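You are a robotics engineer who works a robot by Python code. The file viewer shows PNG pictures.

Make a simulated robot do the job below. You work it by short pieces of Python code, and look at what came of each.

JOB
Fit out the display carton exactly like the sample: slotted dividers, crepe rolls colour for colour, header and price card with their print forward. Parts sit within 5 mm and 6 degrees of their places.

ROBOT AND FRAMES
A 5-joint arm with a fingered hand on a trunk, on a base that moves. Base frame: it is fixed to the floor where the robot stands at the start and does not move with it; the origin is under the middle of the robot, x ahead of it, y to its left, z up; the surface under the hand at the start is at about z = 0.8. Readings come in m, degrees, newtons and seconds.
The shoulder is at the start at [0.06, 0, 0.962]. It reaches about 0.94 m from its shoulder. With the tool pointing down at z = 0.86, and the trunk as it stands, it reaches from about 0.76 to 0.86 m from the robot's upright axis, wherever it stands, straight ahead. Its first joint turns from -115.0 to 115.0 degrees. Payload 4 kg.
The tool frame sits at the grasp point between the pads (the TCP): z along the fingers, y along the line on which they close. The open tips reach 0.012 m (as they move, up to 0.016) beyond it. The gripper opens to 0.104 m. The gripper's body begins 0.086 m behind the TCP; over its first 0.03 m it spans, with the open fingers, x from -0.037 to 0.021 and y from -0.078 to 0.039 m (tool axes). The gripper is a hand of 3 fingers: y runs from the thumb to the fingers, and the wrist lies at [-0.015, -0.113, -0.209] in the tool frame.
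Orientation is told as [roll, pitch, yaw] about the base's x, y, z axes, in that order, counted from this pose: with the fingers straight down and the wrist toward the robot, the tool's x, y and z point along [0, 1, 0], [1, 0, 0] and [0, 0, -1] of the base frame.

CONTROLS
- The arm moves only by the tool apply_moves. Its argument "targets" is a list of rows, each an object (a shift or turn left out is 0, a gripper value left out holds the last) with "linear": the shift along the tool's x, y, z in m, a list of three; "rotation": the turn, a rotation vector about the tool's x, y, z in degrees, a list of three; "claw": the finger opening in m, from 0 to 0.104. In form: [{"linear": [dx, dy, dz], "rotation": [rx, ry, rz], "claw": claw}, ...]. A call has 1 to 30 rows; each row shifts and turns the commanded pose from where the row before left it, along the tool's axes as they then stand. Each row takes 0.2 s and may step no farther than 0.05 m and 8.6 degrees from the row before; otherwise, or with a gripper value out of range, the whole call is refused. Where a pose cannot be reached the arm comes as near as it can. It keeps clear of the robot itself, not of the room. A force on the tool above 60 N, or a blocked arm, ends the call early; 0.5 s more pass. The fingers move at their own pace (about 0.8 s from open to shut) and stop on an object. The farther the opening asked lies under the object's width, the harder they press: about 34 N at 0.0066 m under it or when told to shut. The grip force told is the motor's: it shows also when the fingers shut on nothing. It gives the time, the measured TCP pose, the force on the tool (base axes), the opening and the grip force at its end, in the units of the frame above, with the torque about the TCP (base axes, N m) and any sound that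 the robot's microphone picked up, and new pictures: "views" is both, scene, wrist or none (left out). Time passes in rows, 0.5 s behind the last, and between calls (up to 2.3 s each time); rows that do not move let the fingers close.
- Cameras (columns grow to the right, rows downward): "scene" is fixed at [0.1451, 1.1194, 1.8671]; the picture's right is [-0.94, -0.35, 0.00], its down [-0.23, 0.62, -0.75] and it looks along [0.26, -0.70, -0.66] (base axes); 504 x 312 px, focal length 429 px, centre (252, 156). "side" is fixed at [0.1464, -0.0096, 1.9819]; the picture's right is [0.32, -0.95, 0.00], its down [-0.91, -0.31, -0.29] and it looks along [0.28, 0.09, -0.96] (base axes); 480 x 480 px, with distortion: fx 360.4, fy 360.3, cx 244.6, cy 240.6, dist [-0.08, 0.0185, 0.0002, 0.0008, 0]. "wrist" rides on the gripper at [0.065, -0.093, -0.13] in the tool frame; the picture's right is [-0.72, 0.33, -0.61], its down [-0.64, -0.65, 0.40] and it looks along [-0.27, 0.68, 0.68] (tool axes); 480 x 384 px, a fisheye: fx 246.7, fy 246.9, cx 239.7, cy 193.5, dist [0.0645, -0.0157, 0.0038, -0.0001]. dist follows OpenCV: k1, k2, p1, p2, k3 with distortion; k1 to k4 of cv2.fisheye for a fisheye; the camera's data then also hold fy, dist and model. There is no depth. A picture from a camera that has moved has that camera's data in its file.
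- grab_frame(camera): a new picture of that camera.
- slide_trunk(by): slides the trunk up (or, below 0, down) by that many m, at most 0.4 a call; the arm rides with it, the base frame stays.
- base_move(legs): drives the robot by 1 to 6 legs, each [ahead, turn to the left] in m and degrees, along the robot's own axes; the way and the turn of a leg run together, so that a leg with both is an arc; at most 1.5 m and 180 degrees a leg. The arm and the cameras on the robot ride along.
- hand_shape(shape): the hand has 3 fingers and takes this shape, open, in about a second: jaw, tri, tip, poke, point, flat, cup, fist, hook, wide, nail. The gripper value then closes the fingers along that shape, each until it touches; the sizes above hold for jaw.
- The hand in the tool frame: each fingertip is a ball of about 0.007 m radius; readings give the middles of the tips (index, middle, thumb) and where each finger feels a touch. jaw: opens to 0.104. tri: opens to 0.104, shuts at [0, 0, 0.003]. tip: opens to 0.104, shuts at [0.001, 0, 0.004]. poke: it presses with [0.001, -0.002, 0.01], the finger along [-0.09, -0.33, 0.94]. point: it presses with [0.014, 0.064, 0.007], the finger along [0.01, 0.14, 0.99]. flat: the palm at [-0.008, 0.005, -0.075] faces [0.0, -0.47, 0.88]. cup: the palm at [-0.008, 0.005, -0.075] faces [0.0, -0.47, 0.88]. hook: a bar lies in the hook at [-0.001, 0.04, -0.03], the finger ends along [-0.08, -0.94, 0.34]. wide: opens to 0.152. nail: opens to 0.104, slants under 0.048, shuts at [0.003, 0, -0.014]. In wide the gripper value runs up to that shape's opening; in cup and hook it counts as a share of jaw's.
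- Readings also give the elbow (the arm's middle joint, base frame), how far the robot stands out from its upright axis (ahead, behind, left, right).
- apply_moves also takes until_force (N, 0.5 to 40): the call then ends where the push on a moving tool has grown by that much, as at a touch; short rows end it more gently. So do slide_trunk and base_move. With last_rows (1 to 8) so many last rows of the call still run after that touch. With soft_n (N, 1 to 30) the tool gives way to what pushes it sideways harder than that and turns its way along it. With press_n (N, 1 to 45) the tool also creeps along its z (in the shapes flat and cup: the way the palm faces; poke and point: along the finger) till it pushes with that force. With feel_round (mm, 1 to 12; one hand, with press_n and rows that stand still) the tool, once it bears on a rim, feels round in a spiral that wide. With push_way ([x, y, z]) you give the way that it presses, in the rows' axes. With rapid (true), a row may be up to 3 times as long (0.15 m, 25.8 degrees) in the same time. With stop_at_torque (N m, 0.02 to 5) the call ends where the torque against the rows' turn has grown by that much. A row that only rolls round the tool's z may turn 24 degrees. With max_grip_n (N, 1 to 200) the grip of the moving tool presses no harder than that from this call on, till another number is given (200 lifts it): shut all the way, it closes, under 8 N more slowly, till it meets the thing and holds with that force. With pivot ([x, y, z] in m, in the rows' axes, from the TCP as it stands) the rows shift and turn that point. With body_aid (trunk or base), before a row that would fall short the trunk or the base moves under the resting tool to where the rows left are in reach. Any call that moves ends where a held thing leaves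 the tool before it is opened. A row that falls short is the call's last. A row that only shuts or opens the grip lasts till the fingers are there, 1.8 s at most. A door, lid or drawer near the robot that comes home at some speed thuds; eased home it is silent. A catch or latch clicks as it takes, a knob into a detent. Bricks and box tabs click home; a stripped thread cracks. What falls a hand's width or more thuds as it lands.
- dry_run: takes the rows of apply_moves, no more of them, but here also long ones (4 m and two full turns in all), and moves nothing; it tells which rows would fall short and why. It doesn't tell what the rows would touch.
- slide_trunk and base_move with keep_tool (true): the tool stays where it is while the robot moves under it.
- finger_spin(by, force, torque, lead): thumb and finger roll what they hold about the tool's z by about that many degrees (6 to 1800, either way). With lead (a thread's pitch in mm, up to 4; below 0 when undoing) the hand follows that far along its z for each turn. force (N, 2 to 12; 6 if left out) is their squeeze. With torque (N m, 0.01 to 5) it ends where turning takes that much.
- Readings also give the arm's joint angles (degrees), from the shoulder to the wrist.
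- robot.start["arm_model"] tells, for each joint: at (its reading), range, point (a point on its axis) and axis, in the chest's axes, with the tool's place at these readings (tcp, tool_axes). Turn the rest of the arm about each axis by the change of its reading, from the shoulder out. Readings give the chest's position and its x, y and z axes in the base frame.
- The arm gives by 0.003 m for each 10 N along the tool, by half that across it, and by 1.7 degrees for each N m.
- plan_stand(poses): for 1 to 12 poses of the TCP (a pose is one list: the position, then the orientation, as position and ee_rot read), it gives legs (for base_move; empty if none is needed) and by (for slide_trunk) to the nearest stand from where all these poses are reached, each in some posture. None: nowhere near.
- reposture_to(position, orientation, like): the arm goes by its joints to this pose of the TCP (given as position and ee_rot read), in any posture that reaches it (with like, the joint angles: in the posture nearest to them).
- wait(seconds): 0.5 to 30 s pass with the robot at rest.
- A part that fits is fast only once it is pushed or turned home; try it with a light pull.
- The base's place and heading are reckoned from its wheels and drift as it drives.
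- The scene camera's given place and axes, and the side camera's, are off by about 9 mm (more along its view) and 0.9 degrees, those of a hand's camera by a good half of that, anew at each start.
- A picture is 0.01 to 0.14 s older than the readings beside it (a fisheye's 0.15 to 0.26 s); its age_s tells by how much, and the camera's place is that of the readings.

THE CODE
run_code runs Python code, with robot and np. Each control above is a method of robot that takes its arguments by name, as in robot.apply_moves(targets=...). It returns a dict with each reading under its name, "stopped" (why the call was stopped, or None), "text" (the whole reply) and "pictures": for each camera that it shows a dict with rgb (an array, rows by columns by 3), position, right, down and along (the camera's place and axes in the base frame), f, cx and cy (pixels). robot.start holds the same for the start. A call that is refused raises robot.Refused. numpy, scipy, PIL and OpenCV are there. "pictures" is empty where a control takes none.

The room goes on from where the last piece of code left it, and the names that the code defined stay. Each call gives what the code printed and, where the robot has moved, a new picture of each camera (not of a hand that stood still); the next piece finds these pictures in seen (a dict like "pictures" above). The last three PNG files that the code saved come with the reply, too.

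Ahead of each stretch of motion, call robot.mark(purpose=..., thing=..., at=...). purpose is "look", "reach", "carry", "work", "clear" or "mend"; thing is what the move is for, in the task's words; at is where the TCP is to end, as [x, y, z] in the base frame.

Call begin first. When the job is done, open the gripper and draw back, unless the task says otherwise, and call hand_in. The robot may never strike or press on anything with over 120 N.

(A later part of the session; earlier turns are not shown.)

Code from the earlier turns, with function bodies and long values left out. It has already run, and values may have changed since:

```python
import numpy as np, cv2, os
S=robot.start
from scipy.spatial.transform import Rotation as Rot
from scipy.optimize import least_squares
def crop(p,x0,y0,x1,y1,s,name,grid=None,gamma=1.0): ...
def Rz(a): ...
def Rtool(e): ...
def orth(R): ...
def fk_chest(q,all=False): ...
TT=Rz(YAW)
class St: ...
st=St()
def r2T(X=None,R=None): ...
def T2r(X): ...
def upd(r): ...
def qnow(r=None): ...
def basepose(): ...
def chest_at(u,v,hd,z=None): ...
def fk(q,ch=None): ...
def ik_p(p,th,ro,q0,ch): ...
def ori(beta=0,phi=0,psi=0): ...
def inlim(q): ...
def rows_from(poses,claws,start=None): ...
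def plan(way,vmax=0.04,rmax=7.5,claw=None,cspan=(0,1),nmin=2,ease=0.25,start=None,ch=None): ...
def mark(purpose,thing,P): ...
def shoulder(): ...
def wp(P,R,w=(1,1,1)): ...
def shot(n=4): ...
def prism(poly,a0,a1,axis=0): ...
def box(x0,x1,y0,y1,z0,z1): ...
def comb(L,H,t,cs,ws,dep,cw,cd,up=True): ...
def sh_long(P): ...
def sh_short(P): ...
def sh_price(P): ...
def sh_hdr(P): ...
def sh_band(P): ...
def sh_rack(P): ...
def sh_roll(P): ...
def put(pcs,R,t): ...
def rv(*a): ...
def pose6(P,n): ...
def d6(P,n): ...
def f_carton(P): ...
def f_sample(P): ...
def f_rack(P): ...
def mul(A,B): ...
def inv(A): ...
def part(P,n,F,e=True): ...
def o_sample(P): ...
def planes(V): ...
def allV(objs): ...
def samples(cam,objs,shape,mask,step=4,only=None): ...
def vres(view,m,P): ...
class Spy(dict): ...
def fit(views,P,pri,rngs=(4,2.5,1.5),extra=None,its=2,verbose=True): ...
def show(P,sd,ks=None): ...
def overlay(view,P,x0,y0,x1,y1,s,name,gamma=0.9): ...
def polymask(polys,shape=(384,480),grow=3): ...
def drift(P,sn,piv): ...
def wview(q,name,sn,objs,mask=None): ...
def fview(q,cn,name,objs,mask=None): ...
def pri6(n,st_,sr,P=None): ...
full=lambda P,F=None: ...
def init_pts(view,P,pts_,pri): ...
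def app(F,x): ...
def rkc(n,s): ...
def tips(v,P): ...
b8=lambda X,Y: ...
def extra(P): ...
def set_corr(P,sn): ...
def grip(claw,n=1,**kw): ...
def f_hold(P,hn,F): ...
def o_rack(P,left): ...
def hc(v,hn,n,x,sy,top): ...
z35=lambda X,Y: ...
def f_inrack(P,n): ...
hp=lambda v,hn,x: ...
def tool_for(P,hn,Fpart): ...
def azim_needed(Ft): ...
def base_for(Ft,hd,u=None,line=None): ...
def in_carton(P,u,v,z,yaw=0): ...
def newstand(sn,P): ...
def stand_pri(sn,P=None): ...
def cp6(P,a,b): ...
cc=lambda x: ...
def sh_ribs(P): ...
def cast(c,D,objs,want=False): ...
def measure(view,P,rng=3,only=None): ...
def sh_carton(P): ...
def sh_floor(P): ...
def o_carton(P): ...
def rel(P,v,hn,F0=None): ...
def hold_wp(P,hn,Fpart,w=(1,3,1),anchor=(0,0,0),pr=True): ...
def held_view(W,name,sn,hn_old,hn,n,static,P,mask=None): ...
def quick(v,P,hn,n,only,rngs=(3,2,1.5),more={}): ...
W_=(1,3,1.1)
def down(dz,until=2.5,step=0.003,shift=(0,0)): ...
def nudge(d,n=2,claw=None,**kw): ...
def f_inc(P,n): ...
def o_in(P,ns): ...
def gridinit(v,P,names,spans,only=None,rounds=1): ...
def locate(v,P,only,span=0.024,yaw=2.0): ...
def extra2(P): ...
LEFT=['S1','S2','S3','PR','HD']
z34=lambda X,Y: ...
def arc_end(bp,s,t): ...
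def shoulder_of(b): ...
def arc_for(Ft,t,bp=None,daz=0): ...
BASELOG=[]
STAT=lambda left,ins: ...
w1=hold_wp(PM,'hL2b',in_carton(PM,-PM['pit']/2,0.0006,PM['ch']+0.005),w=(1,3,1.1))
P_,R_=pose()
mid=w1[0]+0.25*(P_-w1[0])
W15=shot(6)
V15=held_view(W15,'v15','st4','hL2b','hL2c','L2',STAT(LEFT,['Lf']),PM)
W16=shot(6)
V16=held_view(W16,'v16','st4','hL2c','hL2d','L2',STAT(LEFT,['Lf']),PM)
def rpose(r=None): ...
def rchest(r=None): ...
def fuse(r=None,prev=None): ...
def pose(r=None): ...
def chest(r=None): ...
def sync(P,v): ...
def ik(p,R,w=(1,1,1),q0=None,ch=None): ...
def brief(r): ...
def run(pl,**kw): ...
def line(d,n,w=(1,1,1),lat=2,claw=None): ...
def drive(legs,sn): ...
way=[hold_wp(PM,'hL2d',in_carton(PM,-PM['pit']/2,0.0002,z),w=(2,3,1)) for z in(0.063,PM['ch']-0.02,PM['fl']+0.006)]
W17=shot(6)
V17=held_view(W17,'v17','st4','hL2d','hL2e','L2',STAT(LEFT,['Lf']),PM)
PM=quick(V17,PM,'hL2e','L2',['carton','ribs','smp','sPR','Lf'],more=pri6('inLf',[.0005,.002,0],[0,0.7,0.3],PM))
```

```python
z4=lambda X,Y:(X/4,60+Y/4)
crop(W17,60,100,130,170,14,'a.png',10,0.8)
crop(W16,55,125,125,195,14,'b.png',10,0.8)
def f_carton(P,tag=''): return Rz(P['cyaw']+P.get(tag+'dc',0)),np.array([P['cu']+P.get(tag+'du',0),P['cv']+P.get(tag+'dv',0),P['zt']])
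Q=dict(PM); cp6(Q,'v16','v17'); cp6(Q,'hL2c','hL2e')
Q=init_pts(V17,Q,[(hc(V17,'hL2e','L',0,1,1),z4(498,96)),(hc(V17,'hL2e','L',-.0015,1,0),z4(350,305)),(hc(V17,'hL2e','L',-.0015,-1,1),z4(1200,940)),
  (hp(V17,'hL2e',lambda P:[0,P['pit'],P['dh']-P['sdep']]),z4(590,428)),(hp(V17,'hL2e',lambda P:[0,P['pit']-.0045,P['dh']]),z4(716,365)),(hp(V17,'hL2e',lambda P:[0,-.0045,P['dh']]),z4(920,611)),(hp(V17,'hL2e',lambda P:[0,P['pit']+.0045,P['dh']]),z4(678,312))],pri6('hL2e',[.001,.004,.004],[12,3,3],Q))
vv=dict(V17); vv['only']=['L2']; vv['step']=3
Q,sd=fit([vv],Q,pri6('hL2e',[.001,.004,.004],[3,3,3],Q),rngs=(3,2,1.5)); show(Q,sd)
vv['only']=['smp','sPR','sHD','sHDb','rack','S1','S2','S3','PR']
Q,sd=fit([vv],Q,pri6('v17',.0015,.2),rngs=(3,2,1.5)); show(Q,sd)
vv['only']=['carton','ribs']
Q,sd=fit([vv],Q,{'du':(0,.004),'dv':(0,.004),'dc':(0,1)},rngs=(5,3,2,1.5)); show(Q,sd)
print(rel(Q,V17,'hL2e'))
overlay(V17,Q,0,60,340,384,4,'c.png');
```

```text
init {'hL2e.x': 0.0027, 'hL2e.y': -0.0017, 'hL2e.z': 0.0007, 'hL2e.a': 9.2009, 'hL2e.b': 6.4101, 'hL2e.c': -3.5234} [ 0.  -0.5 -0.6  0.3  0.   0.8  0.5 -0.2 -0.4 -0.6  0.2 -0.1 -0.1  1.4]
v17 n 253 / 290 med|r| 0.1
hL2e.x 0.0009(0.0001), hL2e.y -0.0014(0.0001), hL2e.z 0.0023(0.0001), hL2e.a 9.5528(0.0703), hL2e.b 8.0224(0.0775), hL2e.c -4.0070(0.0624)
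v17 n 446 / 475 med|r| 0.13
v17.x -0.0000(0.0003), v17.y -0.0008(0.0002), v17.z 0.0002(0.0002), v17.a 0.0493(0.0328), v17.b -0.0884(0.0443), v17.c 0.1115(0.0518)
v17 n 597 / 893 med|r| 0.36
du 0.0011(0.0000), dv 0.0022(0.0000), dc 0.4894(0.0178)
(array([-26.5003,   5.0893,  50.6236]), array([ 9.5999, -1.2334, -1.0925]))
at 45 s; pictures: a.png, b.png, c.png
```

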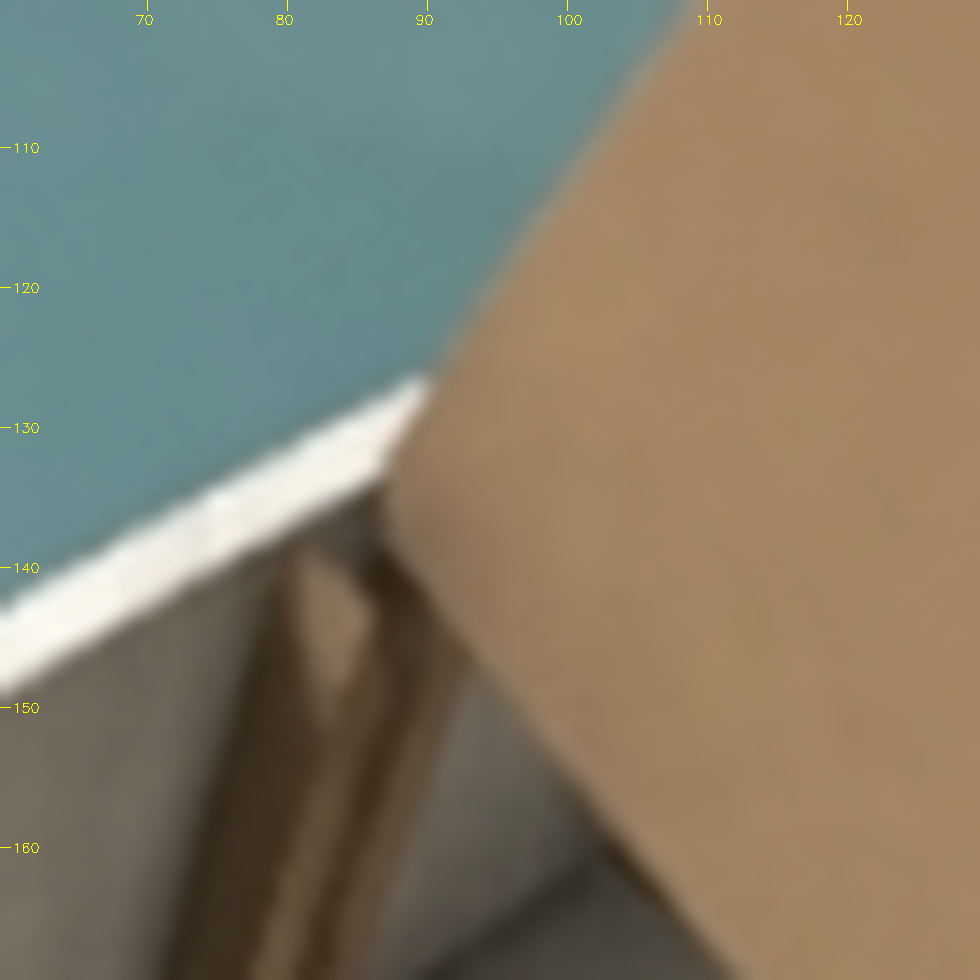

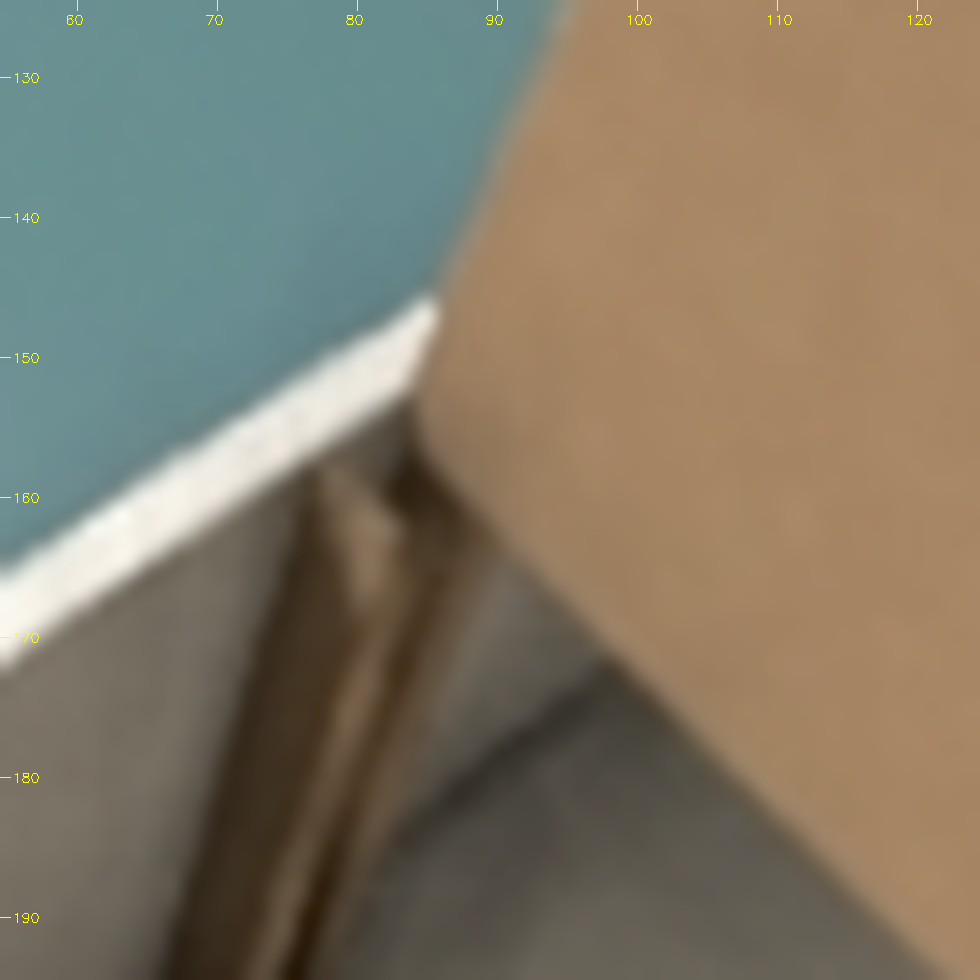

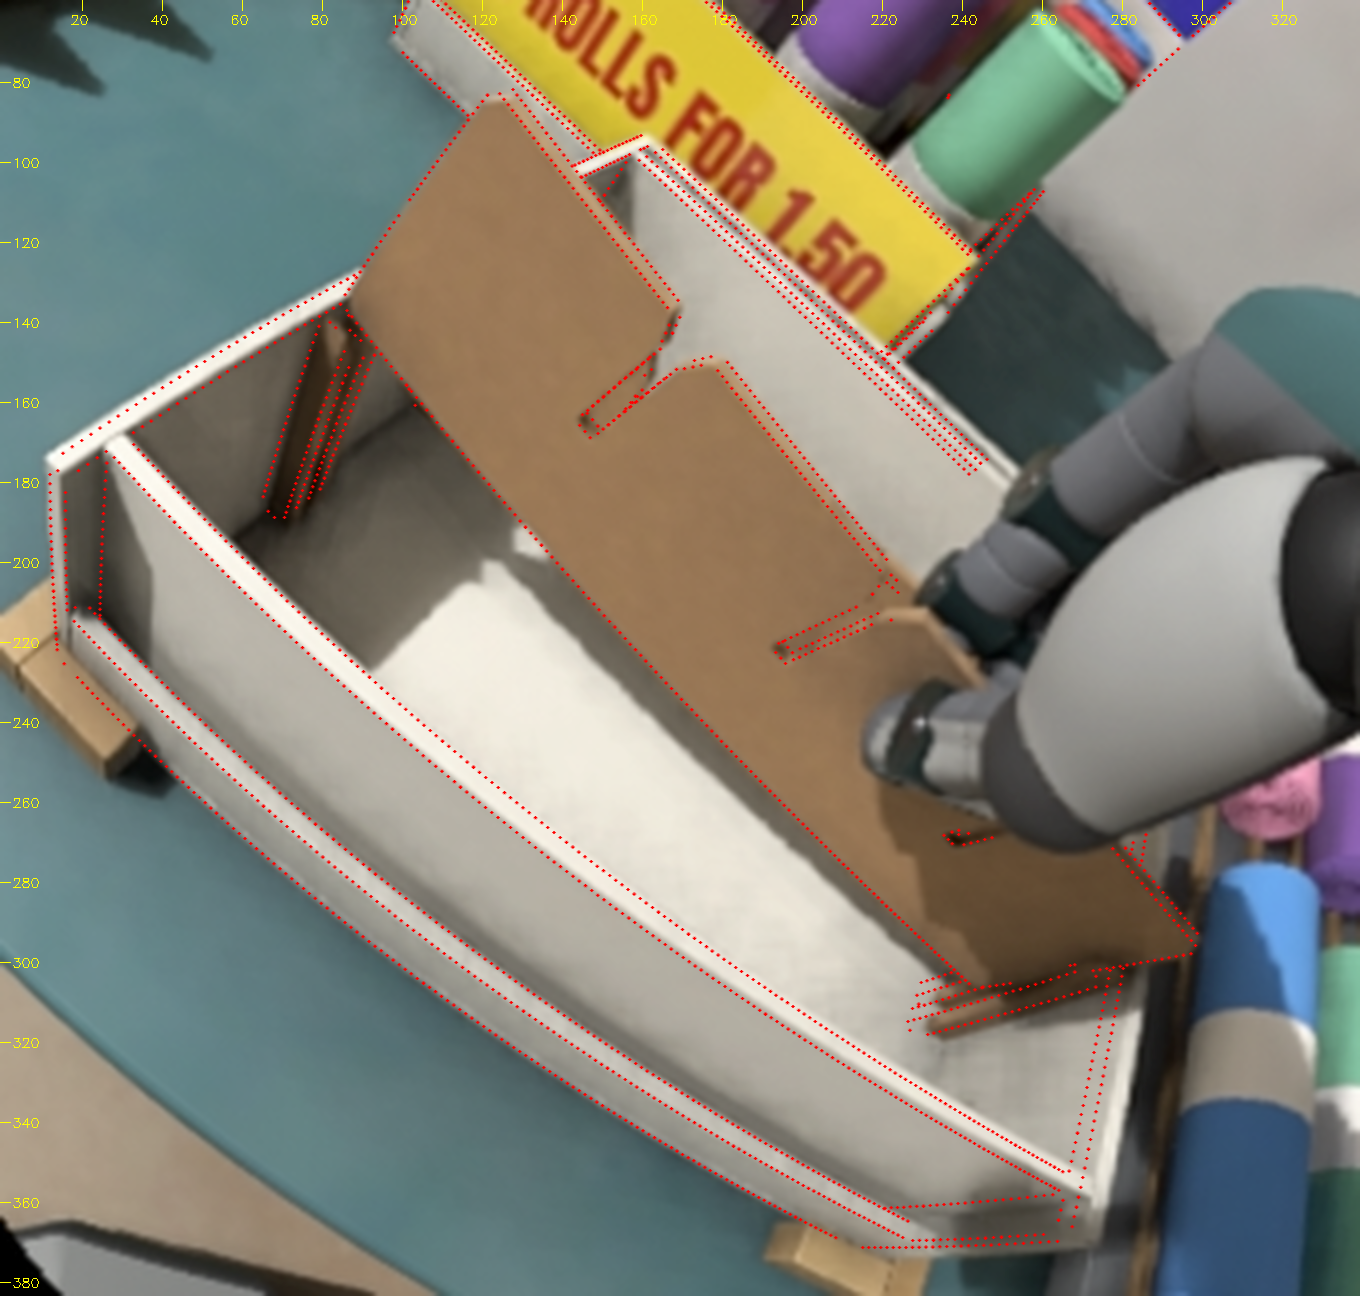

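```python
def f_carton(P): return mul((Rz(P['cyaw']),np.array([P['cu'],P['cv'],P['zt']])),pose6(P,'cm'))
for k in('du','dv','dc'): Q.pop(k,None)
Q.update({'cm.a':-1.0,'cm.z':0.002,'cm.y':0.0005})
vv['only']=['carton','ribs']
Q,sd=fit([vv],Q,pri6('cm',.004,2),rngs=(5,3,2,1.5)); show(Q,sd)
Fd=mul(inv(f_carton(Q)),f_hold(Q,'hL2e',V17['tool'](Q))); print(rel(Q,V17,'hL2e'))
for nm,x in(('BL',[0,.1029,0]),('BR',[0,-.1029,0]),('TL',[0,.1029,.062]),('TR',[0,-.1029,.062])): print(nm,app(Fd,x)*1e3)
print('half inner',Q['iv']/2,'rim',Q['ch'],st.r['torque'])
overlay(V17,Q,0,60,340,384,4,'c.png');
# look again at the previous view with the same freedom
Q2=dict(PM); cp6(Q2,'hL2c','hL2d'); Q2['hL2d.a']+=1.5; Q2['hL2d.c']-=0.3
v2=dict(V16); v2['only']=['L2']; v2['step']=3
Q2,sd=fit([v2],Q2,pri6('hL2d',[.0005,.002,.002],[3,3,3],Q2),rngs=(2,2,1.5)); show(Q2,sd); print(rel(Q2,V16,'hL2d'))
```

```text
v17 n 865 / 925 med|r| 0.14
cm.x -0.0005(0.0000), cm.y -0.0001(0.0000), cm.z 0.0047(0.0000), cm.a -2.1643(0.0504), cm.b 0.0984(0.0194), cm.c -0.0114(0.0239)
(array([-24.961 ,   5.498 ,  46.1189]), array([11.7698, -1.2788, -0.6074]))
BL [-24.113  106.2289  67.1184]
BR [-25.809  -95.2329  25.1194]
TL [-25.5542  93.5908 127.7995]
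TR [ -27.2502 -107.871    85.8005]
half inner 0.1052319033030953 rim 0.06967256349010081 [0.09, -0.01, -0.04]
v16 n 244 / 276 med|r| 0.09
hL2d.x 0.0007(0.0001), hL2d.y 0.0002(0.0001), hL2d.z 0.0023(0.0001), hL2d.a 1.1832(0.0669), hL2d.b 8.4832(0.0694), hL2d.c -3.4102(0.0525)
(array([-25.7186,   2.4608,  63.9419]), array([ 1.818 , -0.7173, -0.9315]))
at 45 s; pictures: c.png
```

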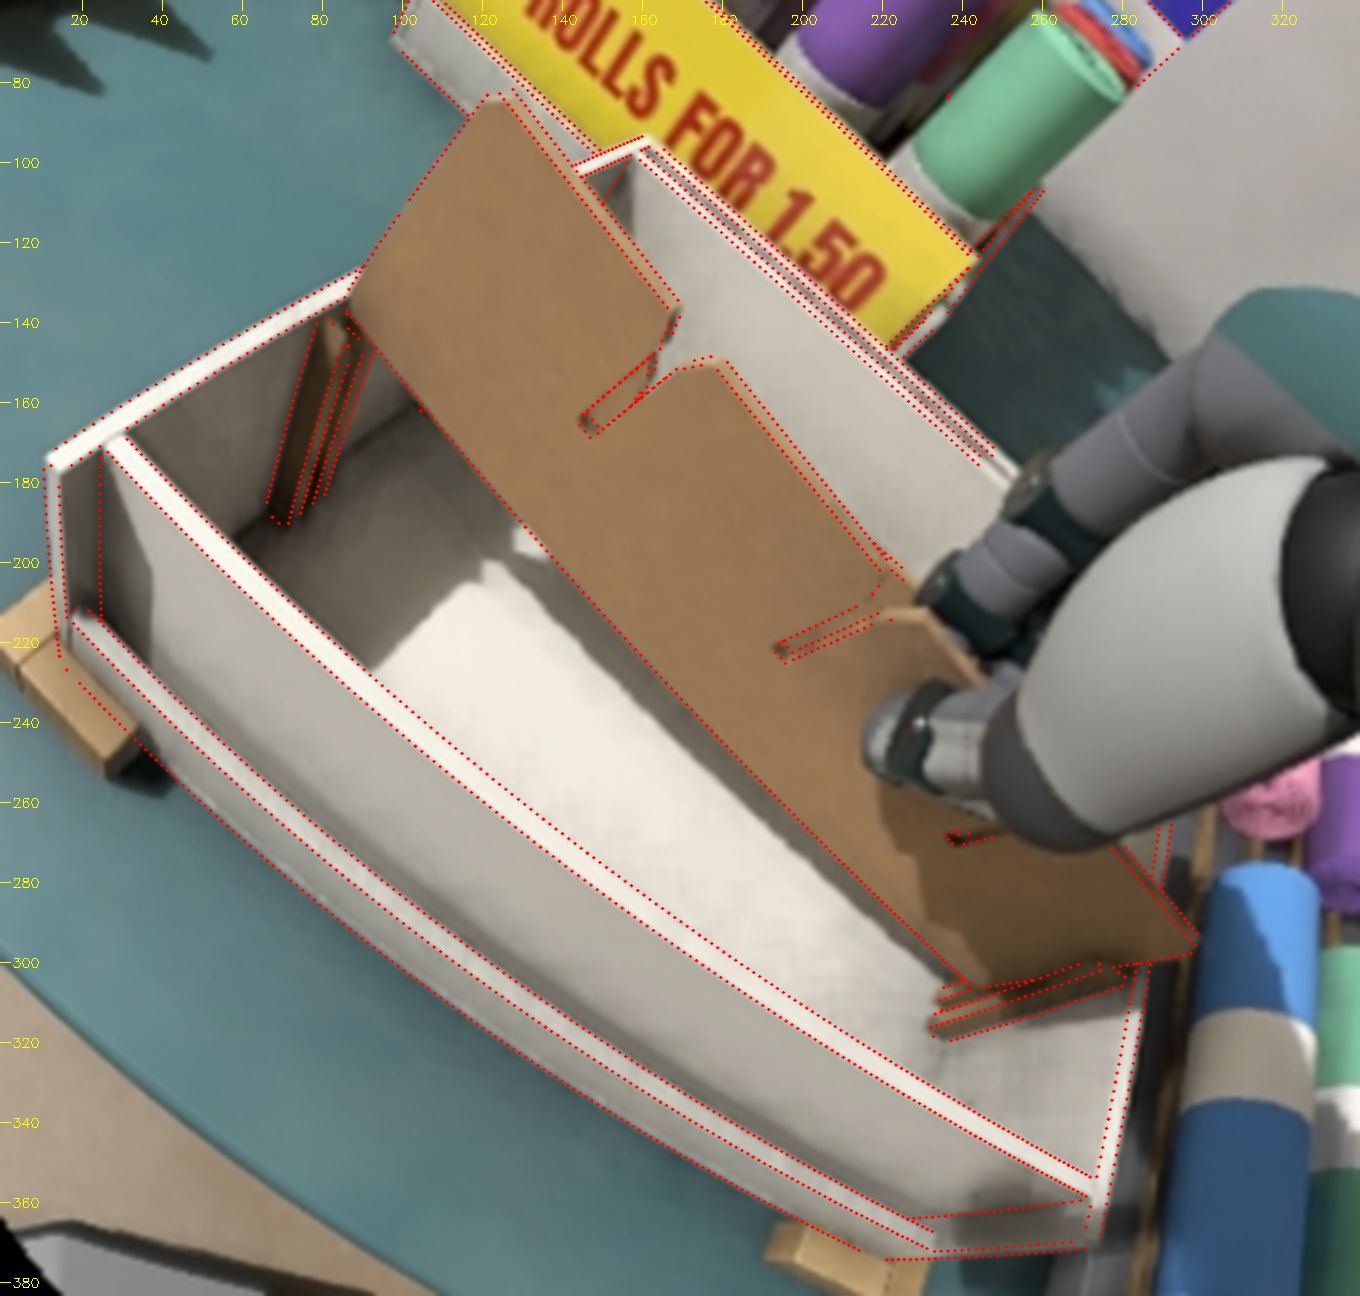

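```python
PM=dict(Q)
for k in('.x','.y','.z','.a','.b','.c'): PM['cm'+k]=0
sync(PM,V17)
def path(ds,R_=None,w=(1,1,1),claws=None):
    P_,R0=pose(); R_=R0 if R_ is None else R_; q=st.q; poses=[];J=[]
    for d in ds:
        p=P_+np.array(d,float); q=ik(p,R_,w,q0=q)[0]; poses.append((p,fk(q)[1])); J.append(q)
    return poses,claws or [None]*len(ds),J
mark('mend','second long slotted divider',pose()[0]+[0,-0.02,0.042])
r=run(path([[0,-.001,.0003],[0,-.002,.0008],[0,-.003,.0015],[0,-.0037,.003],[0,-.004,.007],[0,-.004,.014],[0,-.0045,.022],[0,-.005,.030],[0,-.006,.037],[0,-.008,.042],[0,-.014,.043],[0,-.019,.042],[0,-.021,.041]]),until_force=9)
W18=shot(6)
V18=held_view(W18,'v18','st4','hL2e','hL2f','L2',STAT(LEFT,['Lf']),PM); cp6(PM,'v17','v18')
PM=quick(V18,PM,'hL2f','L2',['smp','sPR','sHD','sHDb','rack','S1','S2','S3','PR'])
vv=dict(V18); vv['only']=['carton','ribs']
Q,sd=fit([vv],PM,pri6('cm',.004,2),rngs=(4,3,2,1.5)); show(Q,sd)
Fd=mul(inv(f_carton(Q)),f_hold(Q,'hL2f',V18['tool'](Q))); print(rel(Q,V18,'hL2f'))
for nm,x in(('BL',[0,.1029,0]),('BR',[0,-.1029,0])): print(nm,app(Fd,x)*1e3)
overlay(V18,Q,0,60,340,384,4,'c.png');
```

```text
t 48.3 | stop - | P [0.4049 0.1532 0.9343] F [ 0.3 -0.6  0. ] grip 0.0009 19.7 q [ 81.5 -10.  136.    7.8  -2.6]
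   touch [[0.0062, 0.0003, 0.0034], [-0.0106, -0.0002, 0.0026], [0.0005, -0.0022, 0.0032]]
   err mm [-1.4  0.1 -1.2] deg [-0.32  0.19  0.44] rows 13
v18 n 630 / 794 med|r| 0.15
v18.x 0.0010(0.0003), v18.y 0.0005(0.0002), v18.z -0.0008(0.0002), v18.a 0.0741(0.0343), v18.b 0.0211(0.0413), v18.c 0.0972(0.0441), hL2f.x 0.0009(0.0001), hL2f.y -0.0012(0.0001), hL2f.z 0.0029(0.0001), hL2f.a 8.1849(0.0991), hL2f.b 8.8833(0.1665), hL2f.c -4.3459(0.0719)
v18 n 519 / 555 med|r| 0.16
cm.x -0.0005(0.0000), cm.y 0.0006(0.0001), cm.z 0.0005(0.0001), cm.a 0.1398(0.1156), cm.b 0.0081(0.0299), cm.c -0.0454(0.0395)
(array([-25.7794, -15.4766,  90.1951]), array([ 6.4224, -0.207 , -1.9792]))
BL [-22.2538  86.7164 101.7093]
BR [ -29.305  -117.6696   78.6809]
at 48 s; pictures: scene, wrist, side, c.png
```

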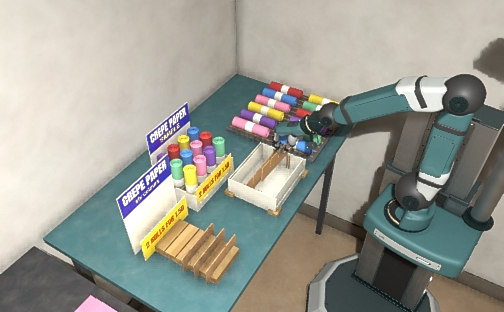

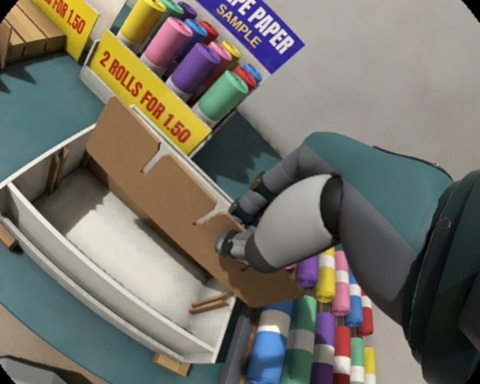

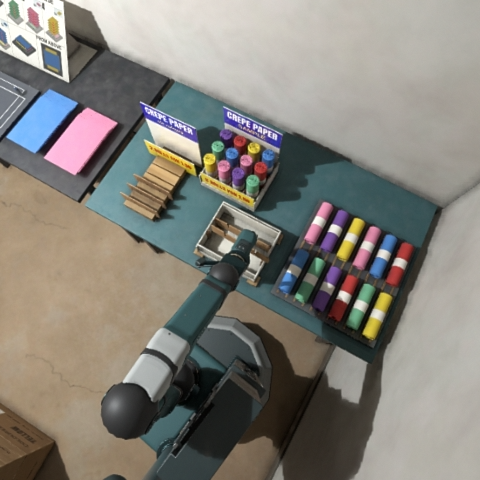

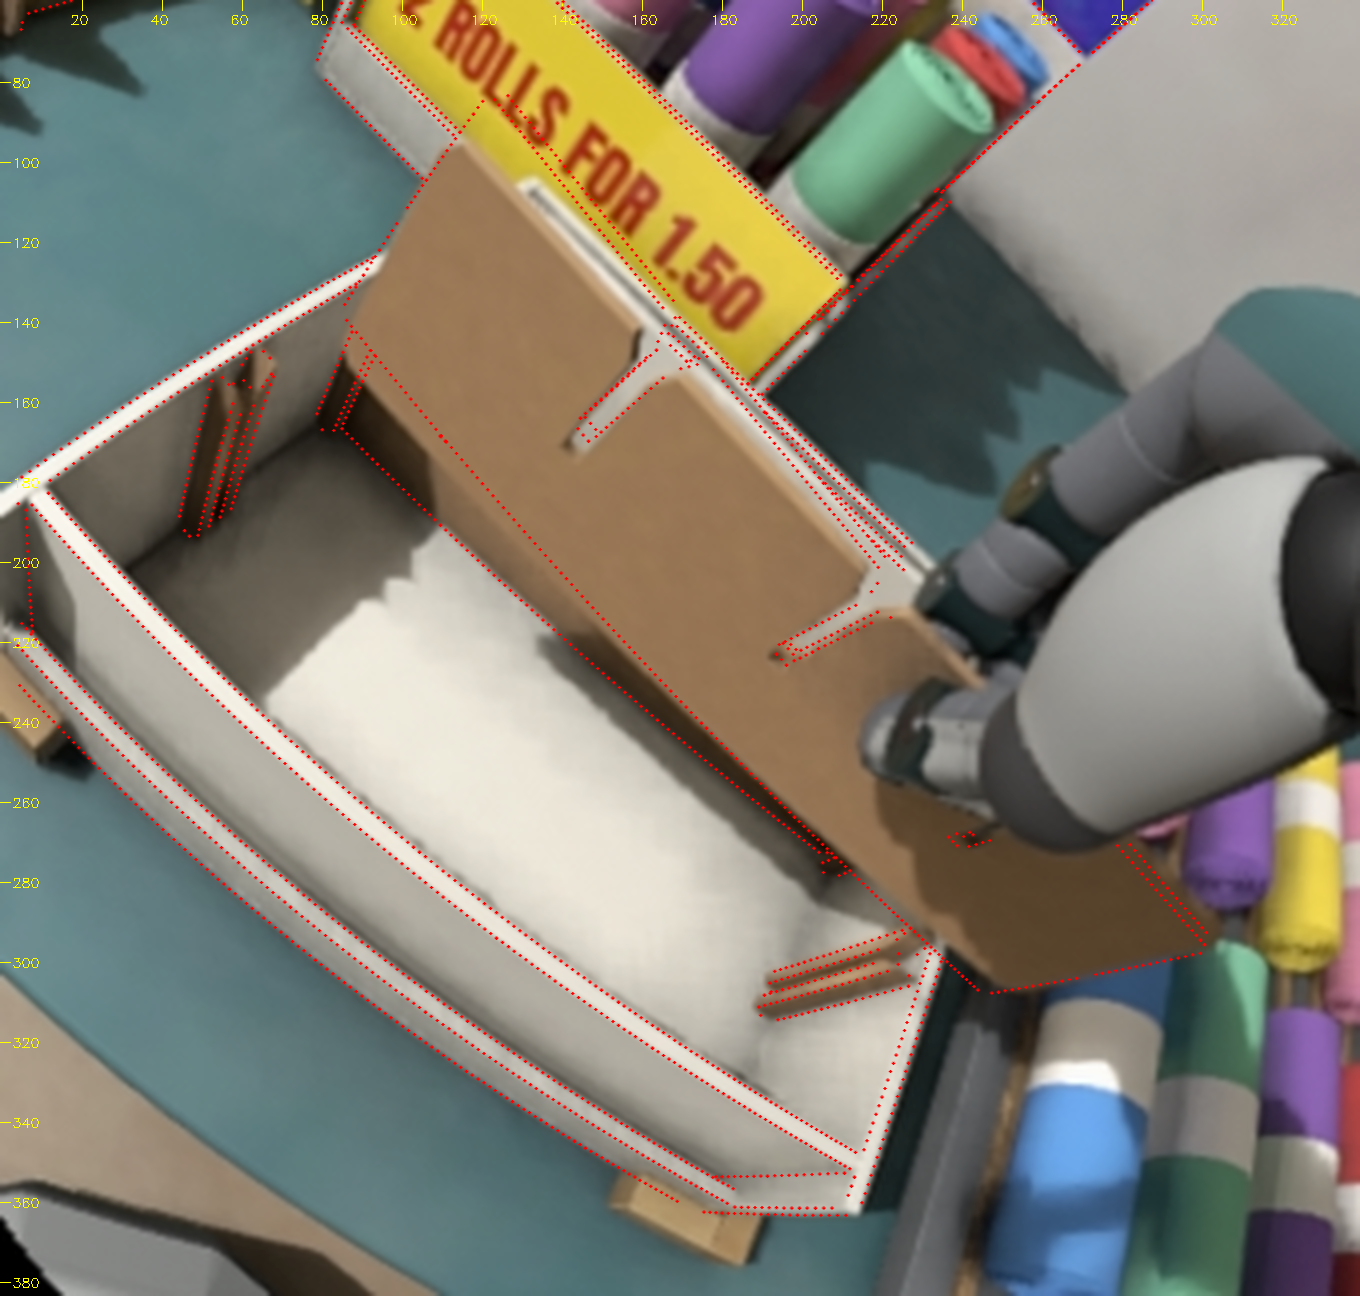

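```python
def score(v,P,rng=1.5):
    m=measure(v,P,rng); r=vres(v,m,P); return float((np.exp(-(r/0.5)**2)*np.minimum(m['w'],2.5)/2.5).sum()/max(m['n'],1))
def fit_hold(v,P,hn,n,key='.a',offs=(0,-1.5,1.5,-3,3),sig=([.0007,.002,.002],[3,3,3])):
    vv=dict(v); vv['only']=[n,n+'b']; vv['step']=3; best=[]
    vv['objs']=lambda P:part(P,n,f_hold(P,hn,v['tool'](P)))+[(a,b,False) for a,b,c in STATIC_CACHE]
    global STATIC_CACHE; STATIC_CACHE=[o for o in v['objs'](P) if o[0] not in(n,n+'b')]
    for o in offs:
        Q=dict(P); Q[hn+key]=Q.get(hn+key,0)+o
        Q,sd=fit([vv],Q,pri6(hn,sig[0],sig[1],Q),rngs=(3,2,1.5),verbose=False); best.append((score(vv,Q),o,Q,sd))
    best.sort(key=lambda b:-b[0]); print('hold',[(round(b[0],2),b[1],round(b[2][hn+key],2)) for b in best]); show(best[0][2],best[0][3]); return best[0][2]
for k in('.x','.y','.z','.c'): PM['cm'+k]=Q['cm'+k]
PM['cm.z']=0
PM=fit_hold(V18,PM,'hL2f','L2',offs=(-2,-3.5,-5,-6.5))
Fd=mul(inv(f_carton(PM)),f_hold(PM,'hL2f',V18['tool'](PM))); print(rel(PM,V18,'hL2f'))
for nm,x in(('BL',[0,.1029,0]),('BR',[0,-.1029,0])): print(nm,app(Fd,x)*1e3)
overlay(V18,PM,0,60,340,384,4,'c.png'); sync(PM,V18)
for a_ in(PM['hL2f.a'],3,2,1,0.5):
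    Q=dict(PM); Q['hL2f.a']=a_; print(a_,end=''); hold_wp(Q,'hL2f',in_carton(PM,-PM['pit']/2,0,PM['ch']),w=(1,3,1))
```

```text
hold [(0.79, -5, 3.68), (0.79, -6.5, 3.61), (0.58, -3.5, 4.28), (0.46, -2, 5.33)]
hL2f.x 0.0006(0.0001), hL2f.y -0.0001(0.0000), hL2f.z 0.0022(0.0001), hL2f.a 3.6762(0.0623), hL2f.b 7.7786(0.0677), hL2f.c -3.9675(0.0471)
(array([-24.9214, -18.8625,  87.8784]), array([ 2.0606, -1.3802, -1.9431]))
BL [-21.478   83.9118  91.6193]
BR [ -28.3649 -121.6368   84.1374]
3.6761836792686204  wp [0.4068 0.1737 0.9176] turn err [1.438  0.007  1.2781] q [ 78.8355  -7.4107 136.234    6.322   -3.4792] 
3  wp [0.4066 0.174  0.9177] turn err [1.0629 0.0052 0.9446] q [ 78.8219  -7.4445 136.2416   6.3695  -3.0548] 
2  wp [0.4064 0.1746 0.9179] turn err [0.5082 0.0025 0.4516] q [ 78.8014  -7.4956 136.2585   6.428   -2.4267] 
1  wp [0.4062 0.1751 0.9181] turn err [-0.0463 -0.0002 -0.0411] q [ 78.7801  -7.548  136.2822   6.4725  -1.7981] 
0.5  wp [0.4062 0.1754 0.9182] turn err [-0.3233 -0.0016 -0.2875] q [ 78.7693  -7.5747 136.2966   6.4895  -1.4835]
at 48 s; pictures: c.png
```

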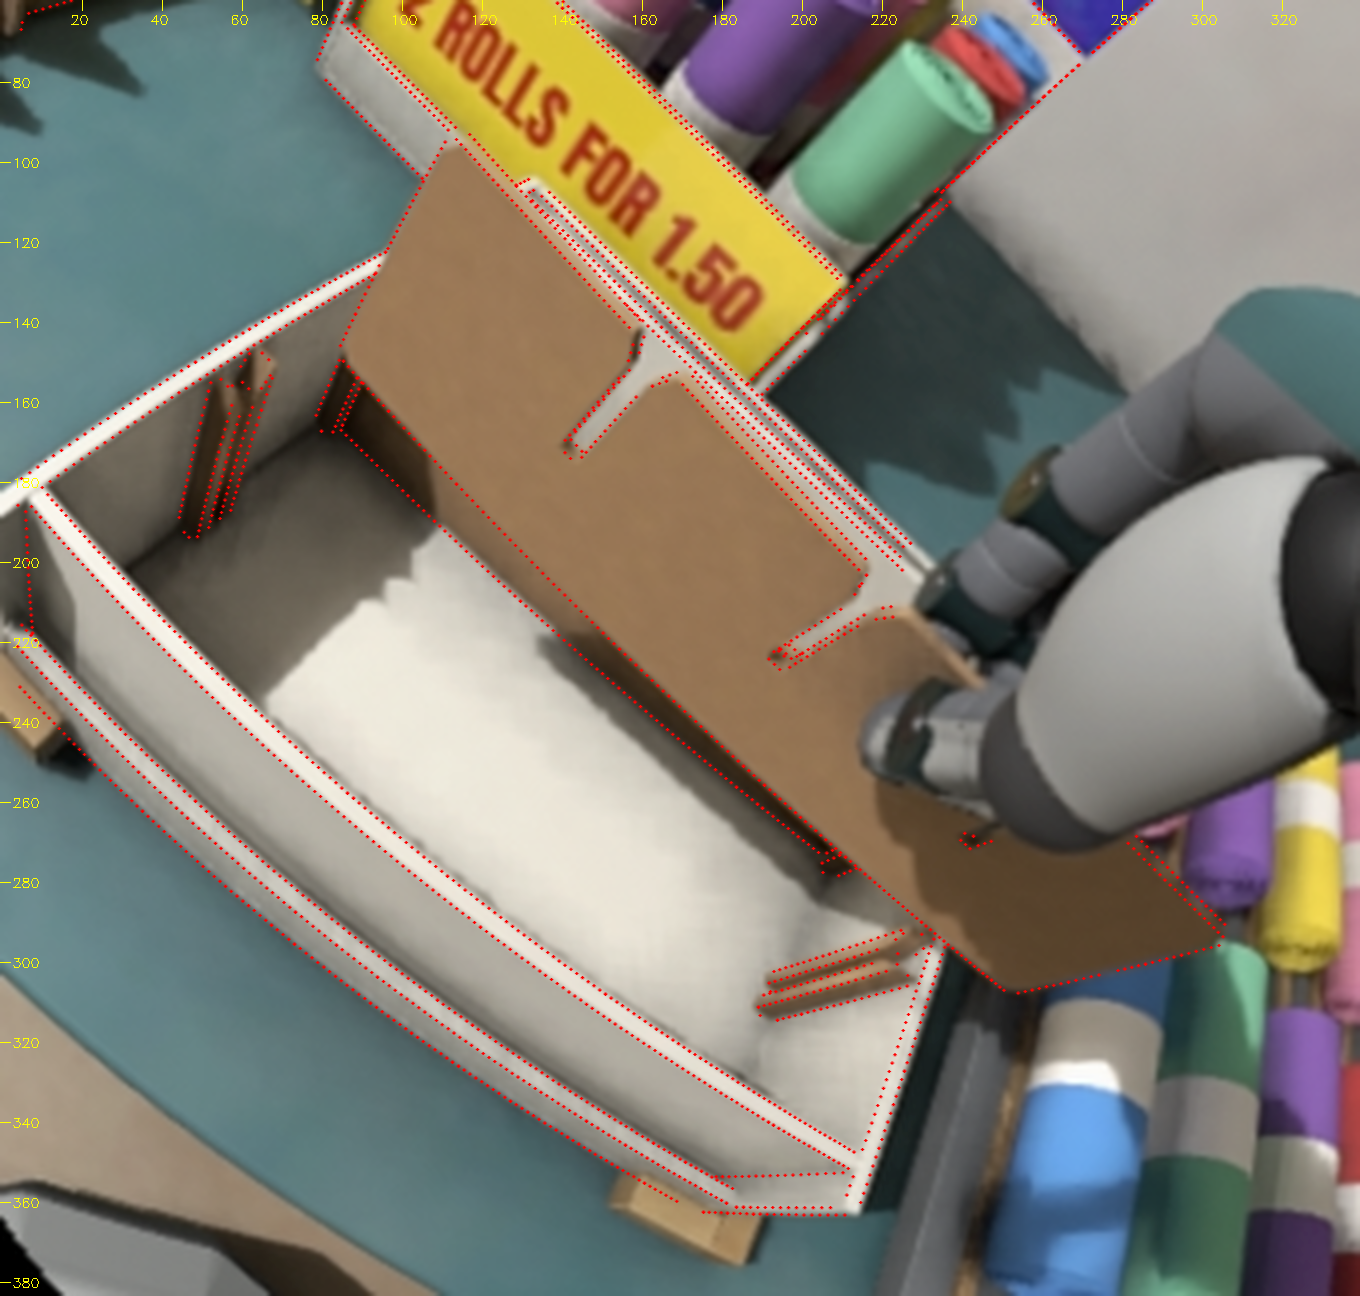

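```python
Ft=tool_for(PM,'hL2f',in_carton(PM,-PM['pit']/2,0,PM['ch']))
s,b=arc_for(Ft,0)
r=drive([[s,0]],'st5')
W19=shot(6)
V19=held_view(W19,'v19','st5','hL2f','hL2g','L2',STAT(LEFT,['Lf']),PM)
PM=locate(V19,PM,['carton','ribs','smp','sPR','Lf'],span=0.009,yaw=1)
PM=fit_hold(V19,PM,'hL2g','L2',offs=(0,-1.5,1.5))
sync(PM,V19); print(basepose(),rel(PM,V19,'hL2g'))
overlay(V19,PM,0,60,340,384,4,'c.png')
w1=hold_wp(PM,'hL2g',in_carton(PM,-PM['pit']/2,0,PM['ch']+0.003),w=(1,3,2))
```

```text
arc 0.0239 0 ends [-0.0311  0.1065 81.2951] az -0.32 q [ 81.6159  -8.2793 136.9467   6.5326  -5.5914]
t 49.1 | stop - | P [0.4113 0.178  0.9351] F [-0.5 -0.1  0.5] grip 0.0009 19.9 q [ 81.4 -10.  136.    7.8  -2.6]
   touch [[0.0057, 0.0006, 0.0032], [-0.0109, -0.0002, 0.0024], [0.0001, -0.0023, 0.0027]]
planned [-0.0311  0.1065 81.2951] by wheels [-0.0301  0.1052 81.4729]
search [[4.6039, -0.0015, 0.0015, 0.0], [4.5281, -0.0015, -0.0, 0.0], [4.4732, -0.0015, 0.0015, -0.5]] median 3.4
v19 n 751 / 811 med|r| 0.18
st5.x -0.0021(0.0001), st5.y 0.0065(0.0002), st5.c -2.1086(0.0142), v19.z 0.0005(0.0001), v19.a 0.0498(0.0266), v19.b 0.0034(0.0369)
hold [(0.8, 0, 3.73), (0.79, 1.5, 3.73), (0.77, -1.5, 3.68)]
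hL2g.x 0.0006(0.0001), hL2g.y -0.0001(0.0000), hL2g.z 0.0020(0.0001), hL2g.a 3.7277(0.0589), hL2g.b 7.6483(0.0661), hL2g.c -4.0195(0.0444)
[-0.031   0.1073 81.316 ] (array([-20.8192,   6.0115,  86.841 ]), array([ 2.0871, -1.5316, -1.9202]))
  wp [0.4063 0.1751 0.9213] turn err [-0.115   0.0001 -0.0254] q [ 81.7091  -8.7526 136.4944   7.5491  -5.7243]
at 49 s; pictures: scene, wrist, side, c.png
```

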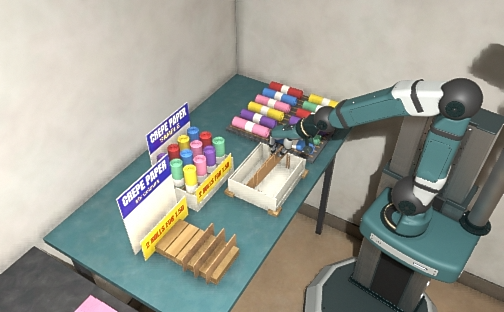

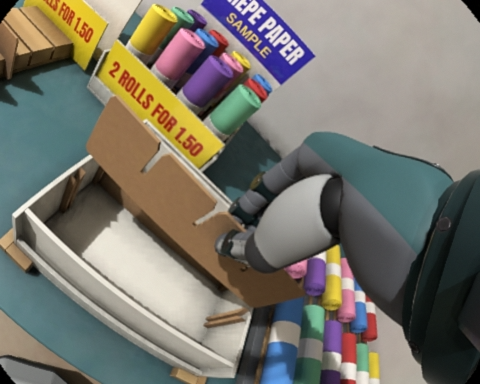

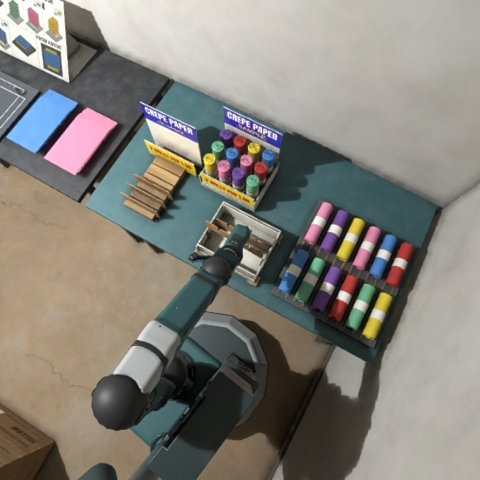

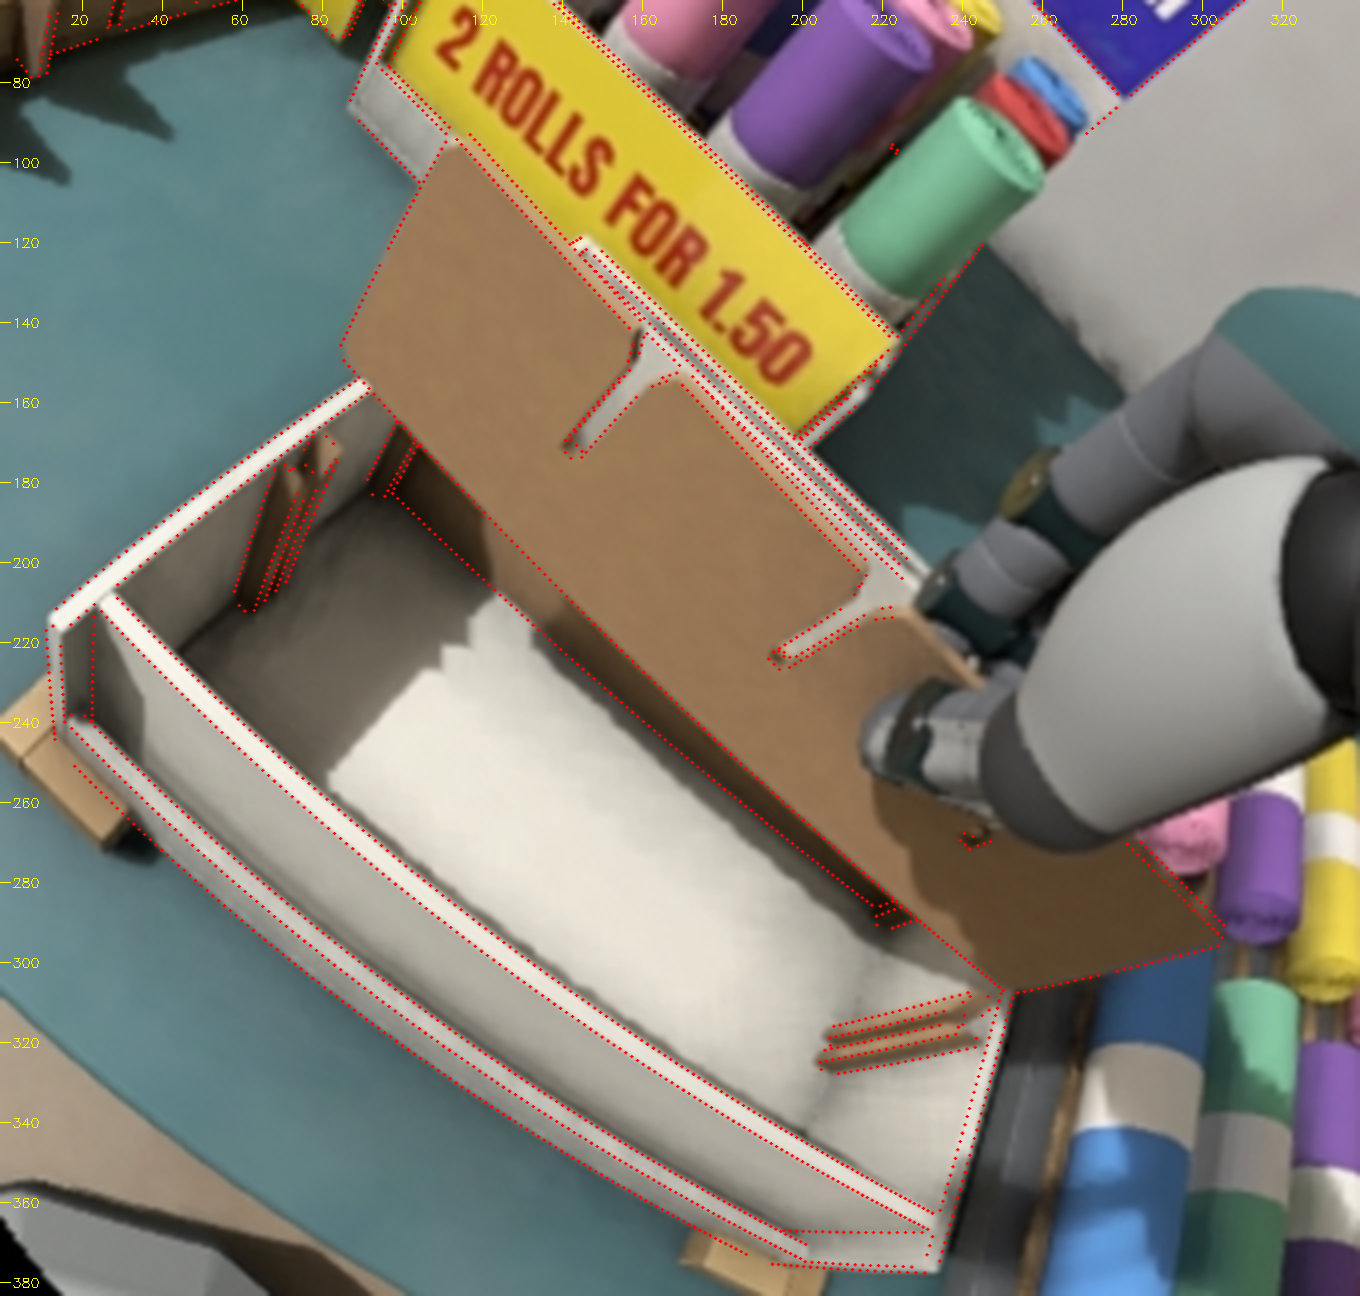

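```python
mark('carry','second long slotted divider',[0.4063,0.1751,0.853])
w1=hold_wp(PM,'hL2g',in_carton(PM,-PM['pit']/2,-0.0003,PM['ch']+0.002),w=(1,3,2))
r=run(plan([w1],vmax=0.008,rmax=2,nmin=3))
W20=shot(6)
V20=held_view(W20,'v20','st5','hL2g','hL2h','L2',STAT(LEFT,['Lf']),PM); cp6(PM,'v19','v20')
PM=quick(V20,PM,'hL2h','L2',['carton','ribs','smp','sPR','Lf'])
print(rel(PM,V20,'hL2h'), 'hand vs plan',(V20['tool'](PM)[1]-w1[0])*1e3)
overlay(V20,PM,0,60,340,384,4,'c.png')
```

```text
wp [0.4063 0.1748 0.9203] turn err [-0.1421  0.0001 -0.0313] q [ 81.7425  -8.6474 136.5805   7.3576  -5.7628] 
t 50.2 | stop - | P [0.405  0.1756 0.9212] F [-0.2 -0.2  0. ] grip 0.0009 19.6 q [ 81.7  -8.8 136.5   7.7  -5.7]
   touch [[0.0055, 0.0013, 0.0035], [-0.0103, -0.0005, 0.0028], [0.0001, -0.0018, 0.0033]]
   err mm [-1.2  0.8  0.9] deg [-0.05  0.09 -0.  ] rows 3
v20 n 1312 / 1377 med|r| 0.13
v20.x -0.0023(0.0001), v20.y 0.0001(0.0000), v20.z 0.0005(0.0000), v20.a -0.0550(0.0196), v20.b 0.1566(0.0320), v20.c 0.0041(0.0123), hL2h.x 0.0005(0.0001), hL2h.y -0.0001(0.0000), hL2h.z 0.0022(0.0001), hL2h.a 3.7067(0.0619), hL2h.b 7.4936(0.0689), hL2h.c -4.0319(0.0464)
(array([-27.6441,  -1.7061,  72.9166]), array([-0.0455, -0.1079, -0.0236])) hand vs plan [-0.9796 -1.5399  1.0303]
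at 50 s; pictures: scene, wrist, side, c.png
```

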